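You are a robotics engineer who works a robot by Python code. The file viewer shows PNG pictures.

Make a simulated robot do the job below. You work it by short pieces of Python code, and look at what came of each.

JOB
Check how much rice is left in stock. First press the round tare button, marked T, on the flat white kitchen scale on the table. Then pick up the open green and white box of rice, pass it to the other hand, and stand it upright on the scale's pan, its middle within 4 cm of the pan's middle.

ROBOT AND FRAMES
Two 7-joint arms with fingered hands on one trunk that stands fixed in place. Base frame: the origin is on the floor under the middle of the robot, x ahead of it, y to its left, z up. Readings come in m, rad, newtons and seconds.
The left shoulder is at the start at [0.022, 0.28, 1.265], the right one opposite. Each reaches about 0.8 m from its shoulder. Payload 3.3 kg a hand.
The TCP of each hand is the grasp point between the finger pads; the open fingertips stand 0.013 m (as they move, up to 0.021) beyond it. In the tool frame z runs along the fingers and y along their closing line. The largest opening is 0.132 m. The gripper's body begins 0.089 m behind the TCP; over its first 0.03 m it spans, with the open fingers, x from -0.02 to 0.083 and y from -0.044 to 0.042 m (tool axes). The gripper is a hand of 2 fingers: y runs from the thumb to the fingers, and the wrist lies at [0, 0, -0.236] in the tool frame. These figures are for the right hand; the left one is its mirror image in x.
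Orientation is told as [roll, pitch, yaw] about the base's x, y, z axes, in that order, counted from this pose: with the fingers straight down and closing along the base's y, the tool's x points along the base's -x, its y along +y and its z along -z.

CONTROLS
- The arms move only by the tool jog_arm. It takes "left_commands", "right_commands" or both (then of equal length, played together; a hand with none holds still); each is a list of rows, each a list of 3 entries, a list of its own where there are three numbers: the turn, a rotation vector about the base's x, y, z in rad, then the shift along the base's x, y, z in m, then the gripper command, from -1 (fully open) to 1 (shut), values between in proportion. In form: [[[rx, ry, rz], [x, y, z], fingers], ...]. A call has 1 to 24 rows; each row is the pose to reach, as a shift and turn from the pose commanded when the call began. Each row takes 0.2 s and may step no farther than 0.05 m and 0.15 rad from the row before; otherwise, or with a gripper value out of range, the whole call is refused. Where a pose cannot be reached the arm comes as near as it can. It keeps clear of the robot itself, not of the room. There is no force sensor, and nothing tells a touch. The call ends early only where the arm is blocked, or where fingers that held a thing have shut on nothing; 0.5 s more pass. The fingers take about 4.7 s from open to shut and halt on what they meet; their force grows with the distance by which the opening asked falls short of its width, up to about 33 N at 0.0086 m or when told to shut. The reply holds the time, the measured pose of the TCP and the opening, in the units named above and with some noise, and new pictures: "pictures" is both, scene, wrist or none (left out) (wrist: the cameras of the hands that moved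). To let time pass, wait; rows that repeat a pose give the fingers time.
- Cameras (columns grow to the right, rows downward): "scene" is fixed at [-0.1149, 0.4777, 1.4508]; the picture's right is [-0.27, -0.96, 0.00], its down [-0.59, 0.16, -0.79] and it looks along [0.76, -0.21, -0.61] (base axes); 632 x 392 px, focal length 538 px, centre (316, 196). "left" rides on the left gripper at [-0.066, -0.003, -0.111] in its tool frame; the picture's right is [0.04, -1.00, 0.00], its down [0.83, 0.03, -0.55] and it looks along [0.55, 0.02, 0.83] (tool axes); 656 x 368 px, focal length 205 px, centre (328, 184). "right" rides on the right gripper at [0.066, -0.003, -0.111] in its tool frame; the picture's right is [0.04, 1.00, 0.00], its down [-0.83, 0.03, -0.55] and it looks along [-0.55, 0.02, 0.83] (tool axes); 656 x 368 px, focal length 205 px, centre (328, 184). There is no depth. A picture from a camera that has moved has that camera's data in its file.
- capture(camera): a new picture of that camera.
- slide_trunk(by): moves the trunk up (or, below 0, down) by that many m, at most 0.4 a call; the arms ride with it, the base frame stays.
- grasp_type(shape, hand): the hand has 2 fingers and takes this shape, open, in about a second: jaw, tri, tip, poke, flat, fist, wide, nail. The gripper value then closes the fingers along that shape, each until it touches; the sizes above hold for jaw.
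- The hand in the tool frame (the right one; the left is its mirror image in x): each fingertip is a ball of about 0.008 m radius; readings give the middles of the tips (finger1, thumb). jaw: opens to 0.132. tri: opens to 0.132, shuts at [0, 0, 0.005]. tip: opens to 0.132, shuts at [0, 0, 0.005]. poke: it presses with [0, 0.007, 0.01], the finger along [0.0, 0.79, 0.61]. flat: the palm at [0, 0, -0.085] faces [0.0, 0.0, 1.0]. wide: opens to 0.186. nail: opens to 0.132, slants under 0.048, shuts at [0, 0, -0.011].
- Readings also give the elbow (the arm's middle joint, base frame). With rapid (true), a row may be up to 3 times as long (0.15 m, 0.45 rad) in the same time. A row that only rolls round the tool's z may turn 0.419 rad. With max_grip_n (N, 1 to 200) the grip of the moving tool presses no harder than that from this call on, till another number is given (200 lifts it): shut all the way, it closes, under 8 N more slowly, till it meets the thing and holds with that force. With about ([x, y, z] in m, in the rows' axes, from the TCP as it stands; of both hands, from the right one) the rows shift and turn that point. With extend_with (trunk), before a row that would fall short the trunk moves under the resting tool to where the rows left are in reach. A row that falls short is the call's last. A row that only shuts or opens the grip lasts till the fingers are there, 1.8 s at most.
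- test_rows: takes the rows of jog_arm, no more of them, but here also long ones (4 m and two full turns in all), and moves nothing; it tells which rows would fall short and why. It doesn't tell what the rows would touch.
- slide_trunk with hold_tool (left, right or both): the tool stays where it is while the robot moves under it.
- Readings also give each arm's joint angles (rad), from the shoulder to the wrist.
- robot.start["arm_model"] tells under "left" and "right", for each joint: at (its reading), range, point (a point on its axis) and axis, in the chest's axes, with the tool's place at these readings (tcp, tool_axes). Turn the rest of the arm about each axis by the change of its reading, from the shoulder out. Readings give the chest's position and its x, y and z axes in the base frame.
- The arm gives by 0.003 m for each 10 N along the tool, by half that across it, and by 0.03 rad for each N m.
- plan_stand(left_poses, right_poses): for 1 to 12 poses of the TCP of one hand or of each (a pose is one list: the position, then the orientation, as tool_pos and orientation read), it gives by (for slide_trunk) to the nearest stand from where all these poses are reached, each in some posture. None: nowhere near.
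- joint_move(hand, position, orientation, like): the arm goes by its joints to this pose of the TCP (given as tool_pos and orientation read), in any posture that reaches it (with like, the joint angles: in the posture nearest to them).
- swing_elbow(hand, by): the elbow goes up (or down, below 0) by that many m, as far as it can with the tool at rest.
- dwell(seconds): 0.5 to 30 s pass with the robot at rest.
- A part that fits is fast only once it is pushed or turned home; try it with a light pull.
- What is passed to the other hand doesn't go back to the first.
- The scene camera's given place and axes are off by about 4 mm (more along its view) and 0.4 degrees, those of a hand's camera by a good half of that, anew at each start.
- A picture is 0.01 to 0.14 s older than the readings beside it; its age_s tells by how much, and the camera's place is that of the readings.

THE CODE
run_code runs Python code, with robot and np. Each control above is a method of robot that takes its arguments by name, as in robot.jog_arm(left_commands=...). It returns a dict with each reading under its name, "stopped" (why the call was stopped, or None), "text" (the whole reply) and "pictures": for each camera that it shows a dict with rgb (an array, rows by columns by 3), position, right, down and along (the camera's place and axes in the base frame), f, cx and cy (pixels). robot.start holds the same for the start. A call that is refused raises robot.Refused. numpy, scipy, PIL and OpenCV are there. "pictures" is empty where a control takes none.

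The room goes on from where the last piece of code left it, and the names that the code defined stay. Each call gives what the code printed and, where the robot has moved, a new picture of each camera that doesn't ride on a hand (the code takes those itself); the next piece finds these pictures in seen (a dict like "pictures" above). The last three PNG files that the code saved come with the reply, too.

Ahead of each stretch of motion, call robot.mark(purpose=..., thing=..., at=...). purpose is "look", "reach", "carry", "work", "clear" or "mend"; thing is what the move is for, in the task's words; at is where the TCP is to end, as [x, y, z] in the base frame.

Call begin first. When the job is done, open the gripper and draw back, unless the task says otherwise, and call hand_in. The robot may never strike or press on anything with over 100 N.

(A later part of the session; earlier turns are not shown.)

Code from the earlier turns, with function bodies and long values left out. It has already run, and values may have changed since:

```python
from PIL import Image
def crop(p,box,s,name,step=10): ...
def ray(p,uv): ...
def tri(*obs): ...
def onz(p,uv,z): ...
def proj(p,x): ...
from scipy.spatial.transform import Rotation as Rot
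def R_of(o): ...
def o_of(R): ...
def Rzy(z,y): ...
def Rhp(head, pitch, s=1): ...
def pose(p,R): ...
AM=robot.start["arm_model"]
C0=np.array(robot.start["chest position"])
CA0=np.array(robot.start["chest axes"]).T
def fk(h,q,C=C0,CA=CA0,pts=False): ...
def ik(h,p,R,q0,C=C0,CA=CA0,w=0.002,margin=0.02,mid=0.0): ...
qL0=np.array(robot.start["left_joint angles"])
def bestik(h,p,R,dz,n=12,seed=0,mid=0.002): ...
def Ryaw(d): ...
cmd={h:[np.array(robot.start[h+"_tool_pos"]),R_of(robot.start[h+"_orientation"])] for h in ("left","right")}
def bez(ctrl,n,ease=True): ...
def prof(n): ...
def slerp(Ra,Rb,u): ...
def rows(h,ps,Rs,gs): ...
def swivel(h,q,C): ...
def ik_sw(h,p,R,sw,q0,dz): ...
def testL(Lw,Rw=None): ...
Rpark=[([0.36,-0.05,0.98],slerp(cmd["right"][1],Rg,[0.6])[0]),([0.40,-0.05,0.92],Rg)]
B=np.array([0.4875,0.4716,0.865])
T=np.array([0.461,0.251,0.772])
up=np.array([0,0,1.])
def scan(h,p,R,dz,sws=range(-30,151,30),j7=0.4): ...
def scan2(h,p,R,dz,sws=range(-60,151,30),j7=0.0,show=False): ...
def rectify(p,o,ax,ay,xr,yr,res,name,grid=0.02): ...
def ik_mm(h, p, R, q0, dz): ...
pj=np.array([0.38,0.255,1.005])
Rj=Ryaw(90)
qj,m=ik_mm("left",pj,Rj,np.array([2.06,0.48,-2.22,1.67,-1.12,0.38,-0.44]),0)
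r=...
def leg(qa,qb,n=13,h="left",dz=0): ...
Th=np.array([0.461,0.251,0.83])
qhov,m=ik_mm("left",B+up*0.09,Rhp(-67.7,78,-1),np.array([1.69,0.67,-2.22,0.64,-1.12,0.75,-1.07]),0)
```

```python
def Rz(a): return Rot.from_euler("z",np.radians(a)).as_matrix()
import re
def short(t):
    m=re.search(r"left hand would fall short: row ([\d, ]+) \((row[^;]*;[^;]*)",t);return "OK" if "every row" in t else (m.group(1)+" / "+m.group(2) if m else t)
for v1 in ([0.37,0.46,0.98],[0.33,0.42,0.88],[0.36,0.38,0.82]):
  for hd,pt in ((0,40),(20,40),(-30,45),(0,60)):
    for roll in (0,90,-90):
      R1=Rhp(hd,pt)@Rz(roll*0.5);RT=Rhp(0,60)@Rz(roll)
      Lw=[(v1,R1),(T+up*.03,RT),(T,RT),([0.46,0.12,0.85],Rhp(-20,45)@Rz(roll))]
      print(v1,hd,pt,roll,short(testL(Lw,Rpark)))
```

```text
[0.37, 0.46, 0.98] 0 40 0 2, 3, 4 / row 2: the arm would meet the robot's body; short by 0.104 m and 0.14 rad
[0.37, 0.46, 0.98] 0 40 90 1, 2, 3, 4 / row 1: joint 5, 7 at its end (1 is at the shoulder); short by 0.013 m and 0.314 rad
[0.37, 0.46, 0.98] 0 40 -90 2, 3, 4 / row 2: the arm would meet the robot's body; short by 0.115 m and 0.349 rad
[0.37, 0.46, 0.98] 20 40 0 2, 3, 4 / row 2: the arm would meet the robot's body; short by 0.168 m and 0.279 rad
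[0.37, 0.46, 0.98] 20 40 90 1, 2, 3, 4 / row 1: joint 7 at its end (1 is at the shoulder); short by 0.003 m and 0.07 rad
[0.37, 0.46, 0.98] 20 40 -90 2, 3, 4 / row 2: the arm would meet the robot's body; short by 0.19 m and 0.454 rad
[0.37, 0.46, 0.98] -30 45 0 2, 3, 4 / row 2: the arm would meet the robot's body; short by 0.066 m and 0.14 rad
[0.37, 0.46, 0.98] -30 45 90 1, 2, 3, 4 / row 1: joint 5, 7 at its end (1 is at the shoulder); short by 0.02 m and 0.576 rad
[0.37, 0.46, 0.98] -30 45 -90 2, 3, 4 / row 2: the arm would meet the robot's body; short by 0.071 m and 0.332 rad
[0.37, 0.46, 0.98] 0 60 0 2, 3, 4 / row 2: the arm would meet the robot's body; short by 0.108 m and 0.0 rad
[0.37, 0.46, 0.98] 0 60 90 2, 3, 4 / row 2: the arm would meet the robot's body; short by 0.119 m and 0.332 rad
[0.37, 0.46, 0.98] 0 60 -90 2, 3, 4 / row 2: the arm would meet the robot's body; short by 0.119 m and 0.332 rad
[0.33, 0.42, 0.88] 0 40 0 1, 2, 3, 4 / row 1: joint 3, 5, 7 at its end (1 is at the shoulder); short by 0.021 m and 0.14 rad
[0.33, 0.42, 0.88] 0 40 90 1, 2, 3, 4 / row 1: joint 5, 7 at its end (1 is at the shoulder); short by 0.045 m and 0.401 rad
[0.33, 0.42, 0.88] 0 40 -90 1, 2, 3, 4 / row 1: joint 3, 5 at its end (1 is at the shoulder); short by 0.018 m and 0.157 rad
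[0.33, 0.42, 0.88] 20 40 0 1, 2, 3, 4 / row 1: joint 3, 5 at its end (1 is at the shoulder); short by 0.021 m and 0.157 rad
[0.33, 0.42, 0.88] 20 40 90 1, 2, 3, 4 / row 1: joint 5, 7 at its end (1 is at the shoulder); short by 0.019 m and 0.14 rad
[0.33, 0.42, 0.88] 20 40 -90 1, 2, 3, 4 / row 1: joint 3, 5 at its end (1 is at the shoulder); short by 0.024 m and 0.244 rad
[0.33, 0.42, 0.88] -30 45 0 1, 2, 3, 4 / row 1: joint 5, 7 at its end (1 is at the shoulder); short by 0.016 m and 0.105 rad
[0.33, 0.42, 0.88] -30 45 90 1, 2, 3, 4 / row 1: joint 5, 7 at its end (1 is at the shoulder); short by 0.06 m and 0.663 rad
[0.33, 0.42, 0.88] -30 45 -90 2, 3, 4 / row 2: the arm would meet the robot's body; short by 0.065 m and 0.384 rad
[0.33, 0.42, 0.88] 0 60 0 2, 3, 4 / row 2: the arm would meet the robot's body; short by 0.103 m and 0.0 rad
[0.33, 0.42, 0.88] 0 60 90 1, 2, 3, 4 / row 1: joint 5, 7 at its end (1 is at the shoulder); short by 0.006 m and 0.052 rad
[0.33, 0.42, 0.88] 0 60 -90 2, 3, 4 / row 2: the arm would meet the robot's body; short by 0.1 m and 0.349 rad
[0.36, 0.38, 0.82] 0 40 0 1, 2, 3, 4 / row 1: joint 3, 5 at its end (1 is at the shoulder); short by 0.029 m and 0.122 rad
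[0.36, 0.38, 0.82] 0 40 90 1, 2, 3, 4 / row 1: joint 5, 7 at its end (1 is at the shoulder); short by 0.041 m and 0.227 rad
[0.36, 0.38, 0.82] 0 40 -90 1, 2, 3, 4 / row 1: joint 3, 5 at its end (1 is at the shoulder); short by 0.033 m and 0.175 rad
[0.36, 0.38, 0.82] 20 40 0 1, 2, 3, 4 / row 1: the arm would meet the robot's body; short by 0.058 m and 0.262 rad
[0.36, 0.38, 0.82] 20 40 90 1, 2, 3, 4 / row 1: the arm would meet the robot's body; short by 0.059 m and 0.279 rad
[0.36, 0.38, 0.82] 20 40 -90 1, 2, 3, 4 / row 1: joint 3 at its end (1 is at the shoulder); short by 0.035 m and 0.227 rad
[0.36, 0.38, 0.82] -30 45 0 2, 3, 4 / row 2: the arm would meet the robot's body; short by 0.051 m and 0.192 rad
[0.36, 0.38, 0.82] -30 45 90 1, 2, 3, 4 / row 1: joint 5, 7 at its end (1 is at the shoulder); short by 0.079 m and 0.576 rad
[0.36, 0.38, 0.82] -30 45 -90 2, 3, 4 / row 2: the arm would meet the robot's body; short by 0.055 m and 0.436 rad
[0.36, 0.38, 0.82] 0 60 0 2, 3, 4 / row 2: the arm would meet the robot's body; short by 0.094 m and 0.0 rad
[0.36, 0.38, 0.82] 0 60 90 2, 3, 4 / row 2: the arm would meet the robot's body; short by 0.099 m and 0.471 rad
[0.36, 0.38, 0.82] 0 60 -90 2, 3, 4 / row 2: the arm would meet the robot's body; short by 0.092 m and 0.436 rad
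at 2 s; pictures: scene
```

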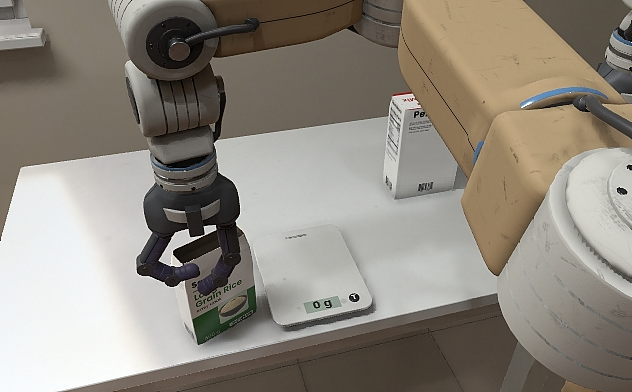

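```python
def jac(h,q,C=C0):
    m=AM[h];R=np.eye(3);t=np.zeros(3);ax=[];PP=[]
    for i in range(7):
        a=np.array(m["axis"][i]);a=a/np.linalg.norm(a);p=np.array(m["point"][i])
        PP.append(C+CA0@(R@p+t));ax.append(CA0@R@a)
        th=q[i]-m["at"][i];K=np.array([[0,-a[2],a[1]],[a[2],0,-a[0]],[-a[1],a[0],0]])
        Ri=np.eye(3)+np.sin(th)*K+(1-np.cos(th))*K@K
        t=R@(p-Ri@p)+t;R=R@Ri
    x=C+CA0@(R@np.array(m["tcp"])+t);Rt=CA0@R@np.array(m["tool_axes"]).T
    ax=np.array(ax);PP=np.array(PP)
    return x,Rt,np.vstack([np.cross(ax,x-PP).T,0.2*ax.T]),PP
def dls(h,q,p,R,C=C0,it=4,j2=-0.36):
    rg=np.array(AM[h]["range"]).copy();rg[1,0]=j2;q=q.copy()
    for _ in range(it):
        x,Rt,J,_p=jac(h,q,C);e=np.r_[p-x,0.2*Rot.from_matrix(R@Rt.T).as_rotvec()];free=np.ones(7)
        for k in range(3):
            Jf=J*free;dq=Jf.T@np.linalg.solve(Jf@Jf.T+2e-5*np.eye(6),e)
            bad=((q<=rg[:,0]+1e-6)&(dq<0))|((q>=rg[:,1]-1e-6)&(dq>0))
            if not bad.any():break
            free[bad]=0
        dq*=min(1,0.1/(np.abs(dq).max()+1e-9));q=np.clip(q+dq,rg[:,0],rg[:,1])
    return q,np.linalg.norm(e)
def track(h,q,p,R,C=C0,n=25,j2=-0.36):
    p0,Ra=fk(h,q,C);u=np.arange(1,n+1)/n;em=0
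    for t,Ri in zip(u,slerp(Ra,R,u)):
        q,e=dls(h,q,p0+(np.array(p)-p0)*t,Ri,C,j2=j2);em=max(em,e)
    return q,em
def swing(h,q,sign,C=C0,maxz=9,j2=-0.36):
    rg=np.array(AM[h]["range"]).copy();rg[1,0]=j2;p,R=fk(h,q,C);qs=[q]
    for k in range(300):
        x,Rt,J,PP=jac(h,q,C);nv=np.linalg.svd(J)[2][-1]
        if (jac(h,q+nv*1e-3,C)[3][3,2]-PP[3,2])*sign<0:nv=-nv
        qn=q+nv*0.04
        bad=((qn<rg[:,0])&(nv<0))|((qn>rg[:,1])&(nv>0))
        if bad.any():return q,f"limit J{np.argmax(bad)+1}",np.array(qs)
        qn,_=dls(h,qn,p,R,C,it=1,j2=j2);zn=jac(h,qn,C)[3][3,2]
        if (zn-PP[3,2])*sign<1e-5:return q,"extreme",np.array(qs)
        q=qn;qs.append(q)
        if zn>maxz:return q,"height",np.array(qs)
    return q,"?",np.array(qs)
for P1 in ([0.42,0.34,0.86],[0.45,0.30,0.82],[0.48,0.32,0.85],[0.50,0.33,0.82],[0.461,0.251,0.795],[0.5,0.4,0.97]):
  for hd,pt in ((0,90),(0,75),(-30,70),(-30,55),(-60,70),(-60,55),(0,55)):
    q,e=track("left",qL0,P1,Rhp(hd,pt))
    q2,why,qs=swing("left",q,-1)
    print(P1,hd,pt,round(e,3),q.round(2),"->",why,round(np.degrees(swivel("left",q2,C0))),"J2min",qs[:,1].min().round(2),"J5max",qs[:,4].max().round(2),q2.round(2))
```

```text
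[0.42, 0.34, 0.86] 0 90 0.0 [ 1.59 -0.36  2.04  1.43  1.11  0.07 -1.09] -> limit J2 -128 J2min -0.36 J5max 1.11 [ 1.59 -0.36  2.04  1.43  1.11  0.07 -1.09]
[0.42, 0.34, 0.86] 0 75 0.0 [ 1.74 -0.36  2.34  1.79  0.79 -0.25 -1.37] -> limit J2 -137 J2min -0.36 J5max 0.79 [ 1.74 -0.36  2.34  1.79  0.79 -0.25 -1.37]
[0.42, 0.34, 0.86] -30 70 0.0 [ 1.51 -0.32  1.97  1.7   1.28 -0.45 -1.92] -> limit J2 -112 J2min -0.36 J5max 1.41 [ 1.4  -0.36  1.79  1.67  1.41 -0.54 -1.86]
[0.42, 0.34, 0.86] -30 55 0.0 [ 1.49 -0.13  2.12  1.76  1.43 -0.69 -2.3 ] -> limit J5 -128 J2min -0.15 J5max 1.45 [ 1.47 -0.15  2.09  1.75  1.45 -0.7  -2.29]
[0.42, 0.34, 0.86] -60 70 0.0 [ 1.5  -0.16  1.97  1.45  1.4  -0.27 -2.38] -> limit J5 -121 J2min -0.18 J5max 1.46 [ 1.46 -0.18  1.89  1.43  1.46 -0.32 -2.35]
[0.42, 0.34, 0.86] -60 55 0.0 [ 1.52  0.11  2.2   1.36  1.46 -0.27 -2.62] -> limit J5 -140 J2min 0.11 J5max 1.46 [ 1.52  0.11  2.2   1.36  1.46 -0.27 -2.62]
[0.42, 0.34, 0.86] 0 55 0.0 [ 1.66 -0.36  2.41  2.01  0.74 -0.86 -1.49] -> limit J2 -137 J2min -0.36 J5max 0.74 [ 1.66 -0.36  2.41  2.01  0.74 -0.86 -1.49]
[0.45, 0.3, 0.82] 0 90 0.0 [ 1.5  -0.34  2.13  1.16  1.    0.15 -0.89] -> limit J2 -131 J2min -0.36 J5max 1.07 [ 1.46 -0.36  2.03  1.13  1.07  0.1  -0.83]
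[0.45, 0.3, 0.82] 0 75 0.0 [ 1.68 -0.36  2.5   1.59  0.58 -0.17 -1.22] -> limit J2 -145 J2min -0.36 J5max 0.58 [ 1.68 -0.36  2.5   1.59  0.58 -0.17 -1.22]
[0.45, 0.3, 0.82] -30 70 0.0 [ 1.5  -0.36  2.14  1.52  1.02 -0.4  -1.7 ] -> limit J2 -130 J2min -0.36 J5max 1.02 [ 1.5  -0.36  2.14  1.52  1.02 -0.4  -1.7 ]
[0.45, 0.3, 0.82] -30 55 0.0 [ 1.4  -0.28  2.13  1.59  1.17 -0.77 -1.93] -> limit J2 -116 J2min -0.35 J5max 1.26 [ 1.28 -0.35  1.91  1.57  1.26 -0.89 -1.81]
[0.45, 0.3, 0.82] -60 70 0.0 [ 1.42 -0.21  2.01  1.23  1.26 -0.3  -2.13] -> limit J5 -107 J2min -0.27 J5max 1.46 [ 1.22 -0.27  1.57  1.14  1.46 -0.6  -1.94]
[0.45, 0.3, 0.82] -60 55 0.0 [ 1.38  0.    2.16  1.15  1.37 -0.42 -2.35] -> limit J5 -128 J2min -0.05 J5max 1.46 [ 1.31 -0.05  1.98  1.11  1.46 -0.56 -2.27]
[0.45, 0.3, 0.82] 0 55 0.008 [ 1.61 -0.36  2.57  1.81  0.46 -0.76 -1.29] -> limit J2 -144 J2min -0.36 J5max 0.46 [ 1.61 -0.36  2.57  1.81  0.46 -0.76 -1.29]
[0.48, 0.32, 0.85] 0 90 0.0 [ 1.52 -0.23  2.06  0.95  1.12  0.23 -0.79] -> limit J5 -109 J2min -0.24 J5max 1.46 [ 1.26 -0.23  1.26  0.67  1.46 -0.37 -0.38]
[0.48, 0.32, 0.85] 0 75 0.0 [ 1.67 -0.36  2.3   1.48  0.77 -0.1  -1.14] -> limit J2 -137 J2min -0.36 J5max 0.77 [ 1.67 -0.36  2.3   1.48  0.77 -0.1  -1.14]
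[0.48, 0.32, 0.85] -30 70 0.0 [ 1.5  -0.31  1.99  1.39  1.14 -0.35 -1.62] -> limit J2 -111 J2min -0.36 J5max 1.28 [ 1.35 -0.36  1.71  1.35  1.28 -0.51 -1.5 ]
[0.48, 0.32, 0.85] -30 55 0.0 [ 1.47 -0.22  2.09  1.51  1.21 -0.67 -1.9 ] -> limit J5 -95 J2min -0.34 J5max 1.46 [ 1.12 -0.34  1.46  1.44  1.46 -1.04 -1.58]
[0.48, 0.32, 0.85] -60 70 0.0 [ 1.48 -0.11  2.    1.07  1.29 -0.19 -2.06] -> limit J5 -114 J2min -0.16 J5max 1.46 [ 1.32 -0.16  1.6   0.97  1.46 -0.51 -1.88]
[0.48, 0.32, 0.85] -60 55 0.0 [ 1.44  0.09  2.16  0.99  1.38 -0.31 -2.25] -> limit J5 -133 J2min 0.04 J5max 1.46 [ 1.36  0.04  1.95  0.94  1.46 -0.49 -2.15]
[0.48, 0.32, 0.85] 0 55 0.0 [ 1.69 -0.36  2.52  1.78  0.49 -0.66 -1.27] -> limit J2 -142 J2min -0.36 J5max 0.49 [ 1.69 -0.36  2.52  1.78  0.49 -0.66 -1.27]
[0.5, 0.33, 0.82] 0 90 0.0 [ 1.41 -0.03  2.22  0.55  1.04  0.44 -0.7 ] -> limit J4 102 J2min -0.03 J5max 1.17 [ 1.27  0.17  2.38  0.04  1.13  0.69 -0.5 ]
[0.5, 0.33, 0.82] 0 75 0.0 [ 1.44 -0.35  2.02  1.23  0.9  -0.17 -0.91] -> limit J2 -123 J2min -0.36 J5max 0.93 [ 1.42 -0.36  1.97  1.22  0.93 -0.19 -0.88]
[0.5, 0.33, 0.82] -30 70 0.0 [ 1.43 -0.22  2.03  1.17  1.04 -0.31 -1.52] -> extreme -16 J2min -0.29 J5max 1.3 [ 0.5  -0.07  0.48  1.34 -0.2  -1.54  0.81]
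[0.5, 0.33, 0.82] -30 55 0.0 [ 1.4  -0.15  2.12  1.31  1.07 -0.64 -1.76] -> extreme -6 J2min -0.32 J5max 1.19 [ 0.43  0.05  0.68  1.28 -1.14 -1.2   1.53]
[0.5, 0.33, 0.82] -60 70 0.0 [ 1.38  0.03  2.07  0.73  1.2  -0.12 -1.9 ] -> extreme -21 J2min -0.06 J5max 1.32 [ 0.65 -0.03  0.59  1.1  -0.16 -1.63  0.21]
[0.5, 0.33, 0.82] -60 55 0.0 [ 1.31  0.22  2.22  0.59  1.27 -0.25 -2.03] -> extreme -35 J2min -0.08 J5max 1.31 [ 0.71 -0.05  1.02  1.04 -0.44 -1.63  0.15]
[0.5, 0.33, 0.82] 0 55 0.0 [ 1.54 -0.36  2.4   1.59  0.48 -0.63 -1.14] -> limit J2 -136 J2min -0.36 J5max 0.48 [ 1.54 -0.36  2.4   1.59  0.48 -0.63 -1.14]
[0.461, 0.251, 0.795] 0 90 0.0 [ 1.52 -0.33  2.41  1.05  0.76  0.32 -0.89] -> limit J2 -144 J2min -0.36 J5max 0.88 [ 1.47 -0.36  2.26  1.01  0.88  0.26 -0.79]
[0.461, 0.251, 0.795] 0 75 0.013 [ 1.61 -0.36  2.57  1.41  0.53 -0.07 -1.13] -> limit J2 -150 J2min -0.36 J5max 0.53 [ 1.61 -0.36  2.57  1.41  0.53 -0.07 -1.13]
[0.461, 0.251, 0.795] -30 70 0.0 [ 1.56 -0.36  2.43  1.46  0.73 -0.28 -1.67] -> limit J2 -144 J2min -0.36 J5max 0.73 [ 1.56 -0.36  2.43  1.46  0.73 -0.28 -1.67]
[0.461, 0.251, 0.795] -30 55 0.0 [ 1.42 -0.36  2.31  1.55  0.89 -0.73 -1.77] -> limit J2 -137 J2min -0.36 J5max 0.89 [ 1.42 -0.36  2.31  1.55  0.89 -0.73 -1.77]
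[0.461, 0.251, 0.795] -60 70 0.0 [ 1.36 -0.31  2.02  1.15  1.15 -0.31 -1.96] -> limit J2 -114 J2min -0.36 J5max 1.27 [ 1.22 -0.36  1.69  1.09  1.27 -0.53 -1.79]
[0.461, 0.251, 0.795] -60 55 0.0 [ 1.33 -0.12  2.16  1.1   1.25 -0.49 -2.2 ] -> extreme -6 J2min -0.33 J5max 1.42 [ 0.52  0.03  0.73  1.02 -1.41 -1.27  1.25]
[0.461, 0.251, 0.795] 0 55 0.03 [ 1.53 -0.36  2.57  1.64  0.49 -0.7  -1.26] -> limit J2 -146 J2min -0.36 J5max 0.49 [ 1.53 -0.36  2.57  1.64  0.49 -0.7  -1.26]
[0.5, 0.4, 0.97] 0 90 0.0 [ 1.75  0.03  2.08  0.77  1.32  0.48 -0.82] -> limit J5 -152 J2min 0.03 J5max 1.46 [ 1.68  0.05  1.9   0.61  1.46  0.33 -0.67]
[0.5, 0.4, 0.97] 0 75 0.0 [ 1.75 -0.23  1.88  1.38  1.23 -0.03 -1.15] -> limit J5 -107 J2min -0.25 J5max 1.46 [ 1.57 -0.25  1.54  1.29  1.46 -0.24 -1.02]
[0.5, 0.4, 0.97] -30 70 0.0 [ 1.74 -0.08  1.9   1.29  1.37 -0.1  -1.73] -> limit J5 -122 J2min -0.09 J5max 1.46 [ 1.68 -0.09  1.77  1.25  1.46 -0.19 -1.69]
[0.5, 0.4, 0.97] -30 55 0.0 [ 1.74  0.01  1.98  1.46  1.43 -0.35 -2.02] -> limit J5 -131 J2min 0.0 J5max 1.45 [ 1.72  0.    1.96  1.45  1.45 -0.37 -2.01]
[0.5, 0.4, 0.97] -60 70 0.0 [ 1.73  0.17  2.04  0.85  1.46  0.12 -2.05] -> limit J5 -149 J2min 0.17 J5max 1.46 [ 1.73  0.17  2.04  0.85  1.46  0.12 -2.05]
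[0.5, 0.4, 0.97] -60 55 0.0 [ 1.72  0.39  2.29  0.81  1.47  0.14 -2.2 ] -> limit J5 -166 J2min 0.39 J5max 1.47 [ 1.72  0.39  2.29  0.81  1.47  0.14 -2.2 ]
[0.5, 0.4, 0.97] 0 55 0.0 [ 1.71 -0.33  1.9   1.79  1.18 -0.55 -1.42] -> limit J2 -113 J2min -0.36 J5max 1.27 [ 1.62 -0.36  1.77  1.77  1.27 -0.6  -1.38]
at 2 s; pictures: none, as the robot has not moved
```

```python
B=np.array([0.4875,0.4716,0.87])
def hv(d): return np.array([np.cos(np.radians(d)),np.sin(np.radians(d)),0])
for pt in (70,60,50,40):
  Rb=Rhp(-67.7,pt);RT=Rhp(-60,max(pt,60))
  pre=[([0.42,0.30,0.93],slerp(cmd["left"][1],RT,[0.7])[0]),(T+up*.03,RT),(T,RT),([0.47,0.30,0.95],Rb),(B+up*.08,Rb),(B,Rb),(B+up*.05,Rb),([0.48,0.33,0.92],Rhp(-75,pt))]
  print(pt,short(testL(pre,Rpark)))
  for H in ([0.45,0.2,0.91],[0.45,0.14,0.91],[0.40,0.18,0.91],[0.45,0.18,1.0]):
    print("   ",H,[short(testL(pre+[(H,Rhp(hd,pt))],Rpark))[-75:] for hd in (-80,-105)])
```

```text
70 5, 6, 7 / row 5: joint 3 at its end (1 is at the shoulder); short by 0.011 m and 0.0 rad
    [0.45, 0.2, 0.91] [' 5: joint 3 at its end (1 is at the shoulder); short by 0.011 m and 0.0 rad', ' 5: joint 3 at its end (1 is at the shoulder); short by 0.011 m and 0.0 rad']
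    [0.45, 0.14, 0.91] [' 5: joint 3 at its end (1 is at the shoulder); short by 0.011 m and 0.0 rad', ' 5: joint 3 at its end (1 is at the shoulder); short by 0.011 m and 0.0 rad']
    [0.4, 0.18, 0.91] [' 5: joint 3 at its end (1 is at the shoulder); short by 0.011 m and 0.0 rad', ' 5: joint 3 at its end (1 is at the shoulder); short by 0.011 m and 0.0 rad']
    [0.45, 0.18, 1.0] [' 5: joint 3 at its end (1 is at the shoulder); short by 0.011 m and 0.0 rad', ' 5: joint 3 at its end (1 is at the shoulder); short by 0.011 m and 0.0 rad']
60 5, 6, 7, 8 / row 5: joint 3, 5 at its end (1 is at the shoulder); short by 0.038 m and 0.0 rad
    [0.45, 0.2, 0.91] [' joint 3, 5 at its end (1 is at the shoulder); short by 0.038 m and 0.0 rad', ' joint 3, 5 at its end (1 is at the shoulder); short by 0.038 m and 0.0 rad']
    [0.45, 0.14, 0.91] [' joint 3, 5 at its end (1 is at the shoulder); short by 0.038 m and 0.0 rad', ' joint 3, 5 at its end (1 is at the shoulder); short by 0.038 m and 0.0 rad']
    [0.4, 0.18, 0.91] [' joint 3, 5 at its end (1 is at the shoulder); short by 0.038 m and 0.0 rad', ' joint 3, 5 at its end (1 is at the shoulder); short by 0.038 m and 0.0 rad']
    [0.45, 0.18, 1.0] [' joint 3, 5 at its end (1 is at the shoulder); short by 0.038 m and 0.0 rad', ' joint 3, 5 at its end (1 is at the shoulder); short by 0.038 m and 0.0 rad']
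50 5, 6, 7, 8 / row 5: joint 3, 5 at its end (1 is at the shoulder); short by 0.072 m and 0.0 rad
    [0.45, 0.2, 0.91] [' joint 3, 5 at its end (1 is at the shoulder); short by 0.072 m and 0.0 rad', ' joint 3, 5 at its end (1 is at the shoulder); short by 0.072 m and 0.0 rad']
    [0.45, 0.14, 0.91] [' joint 3, 5 at its end (1 is at the shoulder); short by 0.072 m and 0.0 rad', ' joint 3, 5 at its end (1 is at the shoulder); short by 0.072 m and 0.0 rad']
    [0.4, 0.18, 0.91] [' joint 3, 5 at its end (1 is at the shoulder); short by 0.072 m and 0.0 rad', ' joint 3, 5 at its end (1 is at the shoulder); short by 0.072 m and 0.0 rad']
    [0.45, 0.18, 1.0] [' joint 3, 5 at its end (1 is at the shoulder); short by 0.072 m and 0.0 rad', ' joint 3, 5 at its end (1 is at the shoulder); short by 0.072 m and 0.0 rad']
40 5, 6, 7, 8 / row 5: joint 3, 5 at its end (1 is at the shoulder); short by 0.141 m and 0.017 rad
    [0.45, 0.2, 0.91] ['oint 3, 5 at its end (1 is at the shoulder); short by 0.141 m and 0.017 rad', 'oint 3, 5 at its end (1 is at the shoulder); short by 0.141 m and 0.017 rad']
    [0.45, 0.14, 0.91] ['oint 3, 5 at its end (1 is at the shoulder); short by 0.141 m and 0.017 rad', 'oint 3, 5 at its end (1 is at the shoulder); short by 0.141 m and 0.017 rad']
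    [0.4, 0.18, 0.91] ['oint 3, 5 at its end (1 is at the shoulder); short by 0.141 m and 0.017 rad', 'oint 3, 5 at its end (1 is at the shoulder); short by 0.141 m and 0.017 rad']
    [0.45, 0.18, 1.0] ['oint 3, 5 at its end (1 is at the shoulder); short by 0.141 m and 0.017 rad', 'oint 3, 5 at its end (1 is at the shoulder); short by 0.141 m and 0.017 rad']
at 2 s; pictures: scene
```

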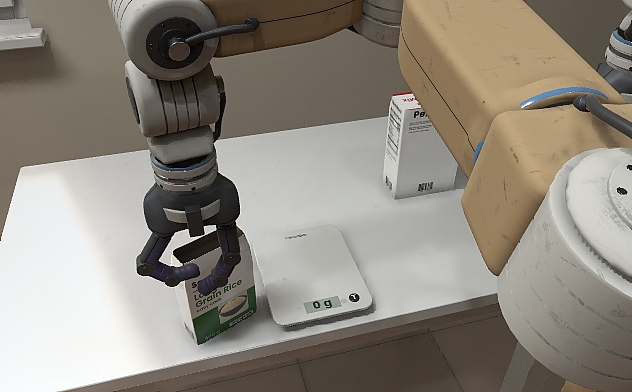

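```python
def rowsfail(t):
    if "every row" in t:return "OK"
    m=re.search(r"fall short: row ([\d, ]+) \(row \d+: ([^;(]*).*?short by ([\d.]+) m and ([\d.]+)",t);return f"[{m.group(1)}:{m.group(2)[:12]}:{m.group(3)}/{m.group(4)}]" if m else t
for pt in (80,76,73):
  Rb=Rhp(-67.7,pt);RT=Rhp(-67.7,pt)
  pre=[([0.42,0.30,0.93],slerp(cmd["left"][1],RT,[0.7])[0]),(T+up*.03,RT),(T,RT),(B+hv(-67.7)*0.11,Rb),(B,Rb),(B+up*.04,Rb),([0.49,0.33,0.91],Rhp(-80,pt))]
  print(pt,rowsfail(testL(pre,Rpark)))
  for x in (0.35,0.40,0.45,0.49):
   for y in (0.26,0.22,0.18):
    print("   ",x,y,[rowsfail(testL(pre+[([x,y,0.91],Rhp(hd,pt))],Rpark)) for hd in (-90,-110)])
```

```text
80 [5:joint 3 at i:0.012/0.0]
    0.35 0.26 ['[5, 8:joint 3 at i:0.012/0.0]', '[5, 8:joint 3 at i:0.012/0.0]']
    0.35 0.22 ['[5, 8:joint 3 at i:0.012/0.0]', '[5, 8:joint 3 at i:0.012/0.0]']
    0.35 0.18 ['[5, 8:joint 3 at i:0.012/0.0]', '[5, 8:joint 3 at i:0.012/0.0]']
    0.4 0.26 ['[5, 8:joint 3 at i:0.012/0.0]', '[5, 8:joint 3 at i:0.012/0.0]']
    0.4 0.22 ['[5, 8:joint 3 at i:0.012/0.0]', '[5, 8:joint 3 at i:0.012/0.0]']
    0.4 0.18 ['[5, 8:joint 3 at i:0.012/0.0]', '[5, 8:joint 3 at i:0.012/0.0]']
    0.45 0.26 ['[5, 8:joint 3 at i:0.012/0.0]', '[5:joint 3 at i:0.012/0.0]']
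    0.45 0.22 ['[5, 8:joint 3 at i:0.012/0.0]', '[5, 8:joint 3 at i:0.012/0.0]']
    0.45 0.18 ['[5, 8:joint 3 at i:0.012/0.0]', '[5, 8:joint 3 at i:0.012/0.0]']
    0.49 0.26 ['[5:joint 3 at i:0.012/0.0]', '[5:joint 3 at i:0.012/0.0]']
    0.49 0.22 ['[5:joint 3 at i:0.012/0.0]', '[5:joint 3 at i:0.012/0.0]']
    0.49 0.18 ['[5, 8:joint 3 at i:0.012/0.0]', '[5:joint 3 at i:0.012/0.0]']
76 [4, 5, 6:joint 3 at i:0.007/0.0]
    0.35 0.26 ['[4, 5, 6, 8:joint 3 at i:0.007/0.0]', '[4, 5, 6, 8:joint 3 at i:0.007/0.0]']
    0.35 0.22 ['[4, 5, 6, 8:joint 3 at i:0.007/0.0]', '[4, 5, 6, 8:joint 3 at i:0.007/0.0]']
    0.35 0.18 ['[4, 5, 6, 8:joint 3 at i:0.007/0.0]', '[4, 5, 6, 8:joint 3 at i:0.007/0.0]']
    0.4 0.26 ['[4, 5, 6, 8:joint 3 at i:0.007/0.0]', '[4, 5, 6, 8:joint 3 at i:0.007/0.0]']
    0.4 0.22 ['[4, 5, 6, 8:joint 3 at i:0.007/0.0]', '[4, 5, 6, 8:joint 3 at i:0.007/0.0]']
    0.4 0.18 ['[4, 5, 6, 8:joint 3 at i:0.007/0.0]', '[4, 5, 6, 8:joint 3 at i:0.007/0.0]']
    0.45 0.26 ['[4, 5, 6:joint 3 at i:0.007/0.0]', '[4, 5, 6:joint 3 at i:0.007/0.0]']
    0.45 0.22 ['[4, 5, 6, 8:joint 3 at i:0.007/0.0]', '[4, 5, 6:joint 3 at i:0.007/0.0]']
    0.45 0.18 ['[4, 5, 6, 8:joint 3 at i:0.007/0.0]', '[4, 5, 6, 8:joint 3 at i:0.007/0.0]']
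    0.49 0.26 ['[4, 5, 6:joint 3 at i:0.007/0.0]', '[4, 5, 6:joint 3 at i:0.007/0.0]']
    0.49 0.22 ['[4, 5, 6:joint 3 at i:0.007/0.0]', '[4, 5, 6:joint 3 at i:0.007/0.0]']
    0.49 0.18 ['[4, 5, 6:joint 3 at i:0.007/0.0]', '[4, 5, 6:joint 3 at i:0.007/0.0]']
73 [4, 5, 6:joint 3 at i:0.009/0.0]
    0.35 0.26 ['[4, 5, 6, 8:joint 3 at i:0.009/0.0]', '[4, 5, 6, 8:joint 3 at i:0.009/0.0]']
    0.35 0.22 ['[4, 5, 6, 8:joint 3 at i:0.009/0.0]', '[4, 5, 6, 8:joint 3 at i:0.009/0.0]']
    0.35 0.18 ['[4, 5, 6, 8:joint 3 at i:0.009/0.0]', '[4, 5, 6, 8:joint 3 at i:0.009/0.0]']
    0.4 0.26 ['[4, 5, 6:joint 3 at i:0.009/0.0]', '[4, 5, 6:joint 3 at i:0.009/0.0]']
    0.4 0.22 ['[4, 5, 6, 8:joint 3 at i:0.009/0.0]', '[4, 5, 6, 8:joint 3 at i:0.009/0.0]']
    0.4 0.18 ['[4, 5, 6, 8:joint 3 at i:0.009/0.0]', '[4, 5, 6, 8:joint 3 at i:0.009/0.0]']
    0.45 0.26 ['[4, 5, 6:joint 3 at i:0.009/0.0]', '[4, 5, 6:joint 3 at i:0.009/0.0]']
    0.45 0.22 ['[4, 5, 6:joint 3 at i:0.009/0.0]', '[4, 5, 6:joint 3 at i:0.009/0.0]']
    0.45 0.18 ['[4, 5, 6, 8:joint 3 at i:0.009/0.0]', '[4, 5, 6, 8:joint 3 at i:0.009/0.0]']
    0.49 0.26 ['[4, 5, 6:joint 3 at i:0.009/0.0]', '[4, 5, 6:joint 3 at i:0.009/0.0]']
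    0.49 0.22 ['[4, 5, 6:joint 3 at i:0.009/0.0]', '[4, 5, 6:joint 3 at i:0.009/0.0]']
    0.49 0.18 ['[4, 5, 6:joint 3 at i:0.009/0.0]', '[4, 5, 6:joint 3 at i:0.009/0.0]']
at 2 s; pictures: scene
```

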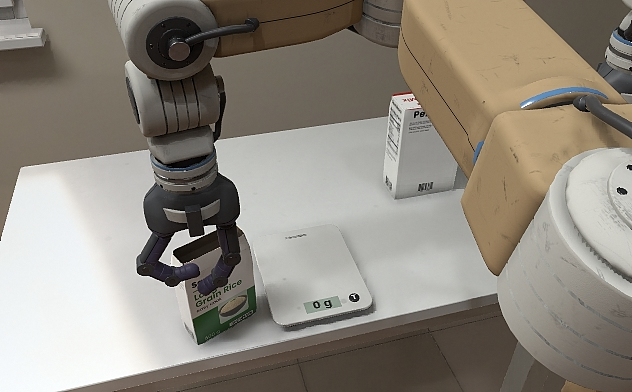

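```python
nB=hv(22.3);uB=hv(112.3)
def boxdist(X,c=np.array([0.4875,0.4716,0.8355])):
    d=np.atleast_2d(X)-c;l=np.abs(np.c_[d@nB,d@uB,d[:,2]])-[0.02,0.055,0.0865]
    return np.linalg.norm(np.maximum(l,0),axis=1)
def handclear(p,R):
    zs=np.linspace(-0.3,0,16);rad=np.where(zs>-0.03,0.04,0.05)
    return (boxdist(p+zs[:,None]*R[:,2])-rad).min()
res=[]
for P1 in ([0.461,0.251,0.80],[0.48,0.26,0.80],[0.50,0.27,0.80],[0.52,0.27,0.81],[0.50,0.25,0.80],[0.54,0.27,0.82]):
  for hd in (-30,-45,-60):
   for pt in (45,55,65,75):
    q,e=track("left",qL0,P1,Rhp(hd,pt),n=15)
    q2,why,qs=swing("left",q,-1)
    if why=="extreme" and e<0.002:
        print(P1,hd,pt,round(np.degrees(swivel("left",q2,C0))),"J2min",qs[:,1].min().round(2),"J5max",qs[:,4].max().round(2),"J4min",qs[:,3].min().round(2),q2.round(2),"clr",handclear(np.array(P1),Rhp(hd,pt)).round(3))
```

```text
[0.461, 0.251, 0.8] -60 45 2 J2min -0.34 J5max 1.46 J4min 0.91 [ 0.5   0.12  0.73  0.91 -1.46 -1.03  1.23] clr 0.056
[0.461, 0.251, 0.8] -60 55 -3 J2min -0.33 J5max 1.46 J4min 1.02 [ 0.52  0.05  0.69  1.02 -1.45 -1.24  1.33] clr 0.061
[0.461, 0.251, 0.8] -60 65 -30 J2min -0.34 J5max 1.45 J4min 1.04 [ 0.46 -0.25  0.6   1.38 -0.15 -1.63  0.18] clr 0.073
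[0.48, 0.26, 0.8] -60 45 -14 J2min -0.27 J5max 1.35 J4min 0.77 [ 0.59  0.04  1.    0.82 -1.28 -1.28  0.9 ] clr 0.035
[0.48, 0.26, 0.8] -60 55 -23 J2min -0.27 J5max 1.35 J4min 0.9 [ 0.59 -0.08  0.93  1.04 -1.1  -1.48  0.84] clr 0.042
[0.48, 0.26, 0.8] -60 65 -27 J2min -0.27 J5max 1.35 J4min 0.92 [ 0.53 -0.19  0.64  1.26 -0.34 -1.59  0.35] clr 0.057
[0.48, 0.26, 0.8] -60 75 -16 J2min -0.32 J5max 1.35 J4min 0.84 [ 0.52 -0.12  0.33  1.23 -0.11 -1.61  0.39] clr 0.075
[0.5, 0.27, 0.8] -45 55 -10 J2min -0.34 J5max 1.18 J4min 1.09 [ 0.49 -0.02  0.67  1.13 -1.08 -1.23  1.23] clr 0.046
[0.5, 0.27, 0.8] -45 65 -20 J2min -0.33 J5max 1.21 J4min 1.02 [ 0.5  -0.13  0.57  1.24 -0.52 -1.46  0.81] clr 0.055
[0.5, 0.27, 0.8] -45 75 -12 J2min -0.32 J5max 1.25 J4min 0.83 [ 0.54 -0.08  0.3   1.18 -0.16 -1.53  0.71] clr 0.069
[0.5, 0.27, 0.8] -60 45 -25 J2min -0.2 J5max 1.25 J4min 0.55 [ 0.66  0.    1.1   0.8  -0.98 -1.39  0.57] clr 0.013
[0.5, 0.27, 0.8] -60 55 -28 J2min -0.21 J5max 1.25 J4min 0.72 [ 0.64 -0.09  0.92  1.   -0.76 -1.49  0.53] clr 0.022
[0.5, 0.27, 0.8] -60 65 -24 J2min -0.21 J5max 1.25 J4min 0.74 [ 0.6  -0.12  0.64  1.11 -0.35 -1.54  0.37] clr 0.041
[0.5, 0.27, 0.8] -60 75 -14 J2min -0.22 J5max 1.25 J4min 0.64 [ 0.6  -0.07  0.35  1.08 -0.17 -1.56  0.42] clr 0.063
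[0.52, 0.27, 0.81] -30 75 -8 J2min -0.34 J5max 1.19 J4min 0.82 [ 0.57 -0.06  0.2   1.15 -0.12 -1.49  1.01] clr 0.077
[0.52, 0.27, 0.81] -45 45 -5 J2min -0.34 J5max 1.16 J4min 0.98 [ 0.51  0.06  0.7   0.99 -1.14 -1.    1.21] clr 0.03
[0.52, 0.27, 0.81] -45 55 -15 J2min -0.31 J5max 1.15 J4min 1.0 [ 0.55 -0.04  0.7   1.09 -0.94 -1.28  1.08] clr 0.038
[0.52, 0.27, 0.81] -45 65 -19 J2min -0.29 J5max 1.18 J4min 0.9 [ 0.57 -0.12  0.54  1.17 -0.41 -1.45  0.74] clr 0.052
[0.52, 0.27, 0.81] -45 75 -12 J2min -0.25 J5max 1.2 J4min 0.67 [ 0.62 -0.06  0.28  1.08 -0.13 -1.51  0.7 ] clr 0.07
[0.52, 0.27, 0.81] -60 55 -29 J2min -0.18 J5max 1.2 J4min 0.56 [ 0.69 -0.08  0.88  0.95 -0.58 -1.48  0.41] clr 0.018
[0.52, 0.27, 0.81] -60 65 -23 J2min -0.17 J5max 1.2 J4min 0.56 [ 0.67 -0.09  0.6   1.01 -0.31 -1.51  0.37] clr 0.041
[0.52, 0.27, 0.81] -60 75 -14 J2min -0.17 J5max 1.19 J4min 0.36 [ 0.69 -0.05  0.33  0.97 -0.12 -1.53  0.41] clr 0.065
[0.5, 0.25, 0.8] -60 45 -22 J2min -0.25 J5max 1.25 J4min 0.65 [ 0.64 -0.02  1.03  0.82 -1.05 -1.34  0.69] clr 0.025
[0.5, 0.25, 0.8] -60 55 -25 J2min -0.26 J5max 1.25 J4min 0.78 [ 0.62 -0.1   0.86  1.01 -0.84 -1.45  0.65] clr 0.038
[0.5, 0.25, 0.8] -60 65 -24 J2min -0.26 J5max 1.25 J4min 0.79 [ 0.58 -0.15  0.6   1.13 -0.37 -1.53  0.43] clr 0.059
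[0.5, 0.25, 0.8] -60 75 -14 J2min -0.27 J5max 1.25 J4min 0.67 [ 0.59 -0.1   0.31  1.09 -0.15 -1.55  0.45] clr 0.082
[0.54, 0.27, 0.82] -30 75 -8 J2min -0.27 J5max 1.15 J4min 0.64 [ 0.65 -0.04  0.19  1.04 -0.12 -1.46  1.02] clr 0.08
[0.54, 0.27, 0.82] -45 45 -11 J2min -0.3 J5max 1.12 J4min 0.89 [ 0.58  0.03  0.77  0.93 -1.04 -1.08  1.08] clr 0.021
[0.54, 0.27, 0.82] -45 55 -18 J2min -0.28 J5max 1.12 J4min 0.89 [ 0.61 -0.06  0.71  1.04 -0.78 -1.31  0.94] clr 0.035
[0.54, 0.27, 0.82] -45 65 -19 J2min -0.25 J5max 1.14 J4min 0.76 [ 0.64 -0.09  0.51  1.07 -0.34 -1.43  0.71] clr 0.055
[0.54, 0.27, 0.82] -45 75 -11 J2min -0.19 J5max 1.15 J4min 0.4 [ 0.71 -0.04  0.27  0.95 -0.12 -1.48  0.71] clr 0.075
at 2 s; pictures: none, as the robot has not moved
```

```python
for hd,pt in ((-52,52),(-50,47),(-55,57)):
  P1=np.array([0.50,0.265,0.805]);RT=Rhp(hd,pt)
  q,e=track("left",qL0,P1,RT);q2,why,qs=swing("left",q,-1)
  print(hd,pt,why,"J2min",qs[:,1].min().round(2),"J5max",qs[:,4].max().round(2),"J4min",qs[:,3].min().round(2),q2.round(2),handclear(P1,RT).round(3))
  q3,e=track("left",q2,T,RT);print(" T",q3.round(2),round(e,4))
  q4,e=track("left",q3,T+up*0.05,RT);print(" up",q4.round(2),round(e,4))
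  for P2,R2 in [(np.array([0.51,0.30,0.93]),Rhp(-67.7,75)),(B+up*0.1,Rhp(-67.7,75))]:
    q5,m=ik_mm("left",P2,R2,np.array([1.65,0.6,-2.06,1.1,-0.96,0.43,2.5]),0)
    dev,sink,L,X=leg(q4,q5,n=25);print("  jm",q5.round(2),round(m,2),round(dev,3),round(sink,3),round(L,3),min(handclear(x[0],x[1]) for x in X).round(3))
    q6,e=track("left",q4,P2,R2);print("  jog",q6.round(2),round(e,4))
```

```text
-52 52 extreme J2min -0.3 J5max 1.25 J4min 0.96 [ 0.56 -0.01  0.8   1.01 -1.15 -1.27  1.08] 0.037
 T [ 0.42 -0.06  0.8   1.12 -1.17 -1.21  1.07] 0.0
 up [ 0.62 -0.23  1.22  1.27 -1.47 -1.61  1.09] 0.0
  jm [ 1.67  0.56 -1.99  1.09 -1.04  0.39  2.58] 0.43 0.321 0.0 0.797 0.065
  jog [ 0.88 -0.1   0.71  1.16 -0.83 -2.01  0.73] 0.0
  jm [ 1.76  0.68 -2.26  0.68 -1.16  0.77  2.07] 0.31 0.333 0.0 0.831 0.001
  jog [ 0.95  0.29  0.54  1.03 -0.03 -2.01 -0.13] 0.0053
-50 47 extreme J2min -0.33 J5max 1.25 J4min 0.97 [ 0.51  0.06  0.73  0.98 -1.23 -1.07  1.21] 0.038
 T [ 0.37  0.    0.73  1.09 -1.23 -1.02  1.17] 0.0
 up [ 0.36  0.14  0.5   1.28 -1.47 -0.88  1.67] 0.0
  jm [ 1.67  0.56 -1.99  1.09 -1.04  0.39  2.58] 0.43 0.212 0.0 0.459 0.065
  jog [ 1.38  0.53 -1.24  0.84 -1.47 -0.07  2.21] 0.0
  jm [ 1.76  0.68 -2.26  0.68 -1.16  0.77  2.07] 0.31 0.171 0.0 0.557 -0.019
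  jog [ 1.67  0.59 -2.15  0.42 -1.33  0.77  1.85] 0.0004
-55 57 extreme J2min -0.26 J5max 1.26 J4min 0.9 [ 0.59 -0.11  0.84  1.1  -0.85 -1.46  0.75] 0.038
 T [ 0.46 -0.18  0.87  1.2  -0.9  -1.42  0.74] 0.0
 up [ 0.58 -0.3   1.07  1.38 -1.03 -1.67  0.75] 0.0
  jm [ 1.67  0.56 -1.99  1.09 -1.04  0.39  2.58] 0.43 0.363 0.0 0.909 0.065
  jog [ 0.88 -0.1   0.71  1.16 -0.83 -2.01  0.73] 0.0
  jm [ 1.76  0.68 -2.26  0.68 -1.16  0.77  2.07] 0.31 0.375 0.0 0.938 -0.001
  jog [ 0.94  0.3   0.51  1.03  0.04 -2.01 -0.18] 0.0053
at 2 s; pictures: none, as the robot has not moved
```

```python
for P1 in ([0.475,0.251,0.795],[0.49,0.251,0.795],[0.505,0.25,0.80]):
  for hd,pt in ((-55,42),(-55,47),(-58,40),(-58,45),(-62,42)):
    P1=np.array(P1);RT=Rhp(hd,pt)
    q,e=track("left",qL0,P1,RT,n=15);q2,why,qs=swing("left",q,-1)
    q3,e=track("left",q2,T,RT,n=6);q4,e=track("left",q3,T+up*0.03,RT,n=6);q6,e=track("left",q4,[0.48,0.28,0.95],Rhp(-67.7,65),n=20)
    tt=rowsfail(testL([([0.41,0.31,0.95],slerp(cmd["left"][1],RT,[0.6])[0]),(P1,RT)]))
    print(P1,hd,pt,why,"J2min",qs[:,1].min().round(2),"J5max",qs[:,4].max().round(2),"J4min",qs[:,3].min().round(2),q2.round(2),handclear(P1,RT).round(3),"J3end",q6[2].round(2),tt)
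```

```text
[0.475 0.251 0.795] -55 42 extreme J2min -0.35 J5max 1.34 J4min 0.91 [ 0.47  0.1   0.73  0.91 -1.34 -0.95  1.18] 0.055 J3end -0.99 OK
[0.475 0.251 0.795] -55 47 extreme J2min -0.36 J5max 1.34 J4min 0.98 [ 0.47  0.07  0.7   0.98 -1.33 -1.04  1.24] 0.055 J3end -0.99 OK
[0.475 0.251 0.795] -58 40 extreme J2min -0.3 J5max 1.35 J4min 0.78 [ 0.53  0.08  0.93  0.79 -1.34 -1.09  0.97] 0.049 J3end 0.52 OK
[0.475 0.251 0.795] -58 45 extreme J2min -0.32 J5max 1.35 J4min 0.87 [ 0.52  0.07  0.83  0.88 -1.34 -1.12  1.08] 0.049 J3end -0.99 OK
[0.475 0.251 0.795] -62 42 extreme J2min -0.27 J5max 1.34 J4min 0.68 [ 0.6   0.04  1.08  0.76 -1.25 -1.3   0.78] 0.039 J3end 0.56 OK
[0.49  0.251 0.795] -55 42 extreme J2min -0.31 J5max 1.27 J4min 0.82 [ 0.53  0.06  0.85  0.84 -1.25 -1.06  1.01] 0.043 J3end -0.99 OK
[0.49  0.251 0.795] -55 47 extreme J2min -0.33 J5max 1.26 J4min 0.9 [ 0.53  0.03  0.8   0.92 -1.22 -1.14  1.06] 0.044 J3end 0.56 OK
[0.49  0.251 0.795] -58 40 extreme J2min -0.27 J5max 1.27 J4min 0.67 [ 0.59  0.03  1.06  0.76 -1.18 -1.23  0.76] 0.036 J3end 0.52 OK
[0.49  0.251 0.795] -58 45 extreme J2min -0.29 J5max 1.27 J4min 0.78 [ 0.58  0.02  0.93  0.84 -1.19 -1.22  0.89] 0.036 J3end 0.51 OK
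[0.49  0.251 0.795] -62 42 extreme J2min -0.23 J5max 1.26 J4min 0.54 [ 0.64 -0.    1.13  0.76 -1.05 -1.37  0.57] 0.026 J3end 0.56 OK
[0.505 0.25  0.8  ] -55 42 extreme J2min -0.29 J5max 1.22 J4min 0.75 [ 0.59  0.02  0.95  0.81 -1.14 -1.16  0.86] 0.032 J3end 0.55 OK
[0.505 0.25  0.8  ] -55 47 extreme J2min -0.3 J5max 1.22 J4min 0.82 [ 0.58  0.    0.85  0.89 -1.12 -1.21  0.94] 0.034 J3end 0.56 OK
[0.505 0.25  0.8  ] -58 40 extreme J2min -0.24 J5max 1.22 J4min 0.57 [ 0.64  0.01  1.09  0.74 -1.06 -1.27  0.65] 0.024 J3end 0.52 OK
[0.505 0.25  0.8  ] -58 45 extreme J2min -0.26 J5max 1.23 J4min 0.69 [ 0.62 -0.01  0.98  0.83 -1.06 -1.28  0.74] 0.026 J3end 0.51 OK
[0.505 0.25  0.8  ] -62 42 extreme J2min 0.22 J5max 1.21 J4min 0.4 [ 1.15  0.22  2.37  0.4   1.21 -0.37 -2.02] 0.014 J3end 2.04 OK
at 2 s; pictures: scene
```

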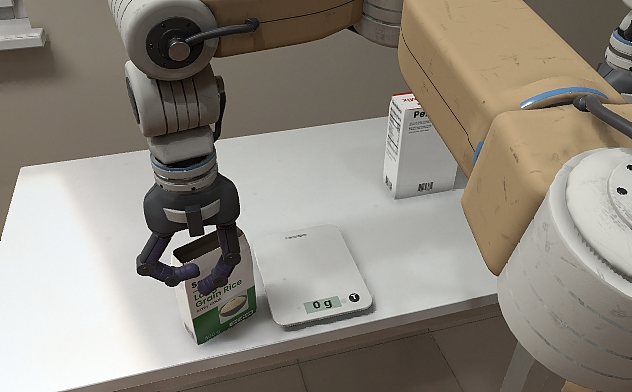

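```python
def boxpts(lo,hi,s=0.01):
    g=[np.linspace(a,b,max(2,int((b-a)/s)+1)) for a,b in zip(lo,hi)];return np.array(np.meshgrid(*g)).reshape(3,-1).T
def handpts(h,fy=(-0.046,0.068)):
    p=np.vstack([boxpts([-.012,fy[0],-.085],[.012,fy[1],-.02]),boxpts([-.01,-.02,-.02],[.01,.02,.013]),boxpts([-.035,-.046,-.138],[.022,.046,-.085]),boxpts([0,-.025,-.135],[.087,.025,-.089]),boxpts([-.035,-.035,-.2],[.035,.035,-.138]),boxpts([-.045,-.045,-.28],[.045,.045,-.2])])
    if h=="left":p[:,0]*=-1
    return p
def steps(rw):
    p=np.array([[0,0,0]]+[r[1] for r in rw]);R=Rot.from_rotvec([[0,0,0]]+[r[0] for r in rw])
    return np.linalg.norm(np.diff(p,axis=0),axis=1).max(),(R[1:]*R[:-1].inv()).magnitude().max()
last={}
def go(L=None,Rt=None,**kw):
    a={}
    if L is not None:a["left_commands"]=rows("left",*L)
    if Rt is not None:a["right_commands"]=rows("right",*Rt)
    r=robot.jog_arm(**a,**kw)
    for h,X in (("left",L),("right",Rt)):
        if X is None:continue
        Rl=X[1] if isinstance(X[1],np.ndarray) and X[1].ndim==2 else X[1][-1]
        cmd[h]=[np.array(X[0][-1],float),Rl]
    show(r);return r
def show(r):
    global last;last=r
    print("t",r["time"],"stopped:",r["stopped"],"chest",r["chest position"])
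    for l in r["text"].split("\n"):
        if not re.match(r"(time|left_|right_|trunk travel|chest)",l):print("  !",l)
    for h in ("left","right"):
        p=np.array(r[h+"_tool_pos"]);R=R_of(r[h+"_orientation"])
        print(h,p,"err",p-cmd[h][0],Rot.from_matrix(R@cmd[h][1].T).as_rotvec().round(3),"w",r[h+"_gripper_width"],"q",r[h+"_joint angles"],"elbow",r[h+"_elbow"],"tips",r[h+"_fingertips"])
def sync(h): cmd[h]=[np.array(last[h+"_tool_pos"]),R_of(last[h+"_orientation"])]
P1=np.array([0.482,0.251,0.797]);RT=Rhp(-58,45)
n=14
ps=bez([cmd["left"][0],[0.39,0.33,0.99],[0.47,0.25,0.92],P1],n);Rs=slerp(cmd["left"][1],RT,prof(n))
HP=handpts("left")
print([boxdist(p+HP@R.T).min().round(3) for p,R in zip(ps,Rs)],(ps[-1]+HP@RT.T)[:,2].min())
rw=rows("left",ps,Rs,-1);print(steps(rw));print(robot.test_rows(left_commands=rw)["text"])
```

```text
[np.float64(0.133), np.float64(0.129), np.float64(0.125), np.float64(0.115), np.float64(0.101), np.float64(0.085), np.float64(0.068), np.float64(0.061), np.float64(0.063), np.float64(0.06), np.float64(0.062), np.float64(0.054), np.float64(0.049), np.float64(0.048)] 0.7807365440327094
(np.float64(0.036092655143951484), np.float64(0.11927469974082966))
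every row is in reach
left fingertips at the last pose, as now bent (base frame): [[0.483, 0.273, 0.818], [0.484, 0.248, 0.796]]
at 2 s; pictures: scene
```

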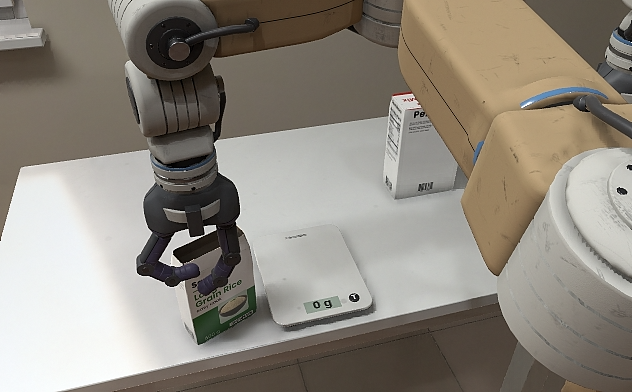

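```python
robot.mark(purpose="reach",thing="tare button T",at=P1.tolist())
r=go(L=(ps,Rs,-1),pictures="both")
def save(p,name,s=2):
    im=Image.fromarray(p["rgb"]);im.resize((im.width*s,im.height*s),Image.LANCZOS).save(name)
L1=r["pictures"]["left"];S1=r["pictures"]["scene"];save(L1,"a.png")
R1=robot.capture(camera="right")["pictures"]["right"];save(R1,"b.png")
```

```text
t 5.5 stopped: None chest [0.0076, 0.002, 1.2636]
  ! left joints allow a turn about the tool's z of: [1.92, -5.411]
left [0.482  0.2484 0.798 ] err [ 0.     -0.0026  0.001 ] [-0.    -0.004  0.003] w 0.0 q [1.274, 0.012, 2.262, 0.949, 1.283, -0.555, -2.234] elbow [0.2955, 0.3061, 1.159] tips [[0.0006, 0.0106, -0.0334], [-0.0006, 0.0005, 0.0047]]
right [0.2822 0.0353 1.084 ] err [-0.0001 -0.0004 -0.0001] [ 0.    -0.     0.002] w 0.1318 q [2.063, -0.278, -1.56, 1.525, -1.461, 0.466, 1.831] elbow [0.2651, -0.1761, 1.3902] tips [[0.0002, 0.0739, 0.0053], [-0.0014, -0.0742, 0.0051]]
at 6 s; pictures: scene, a.png, b.png
```

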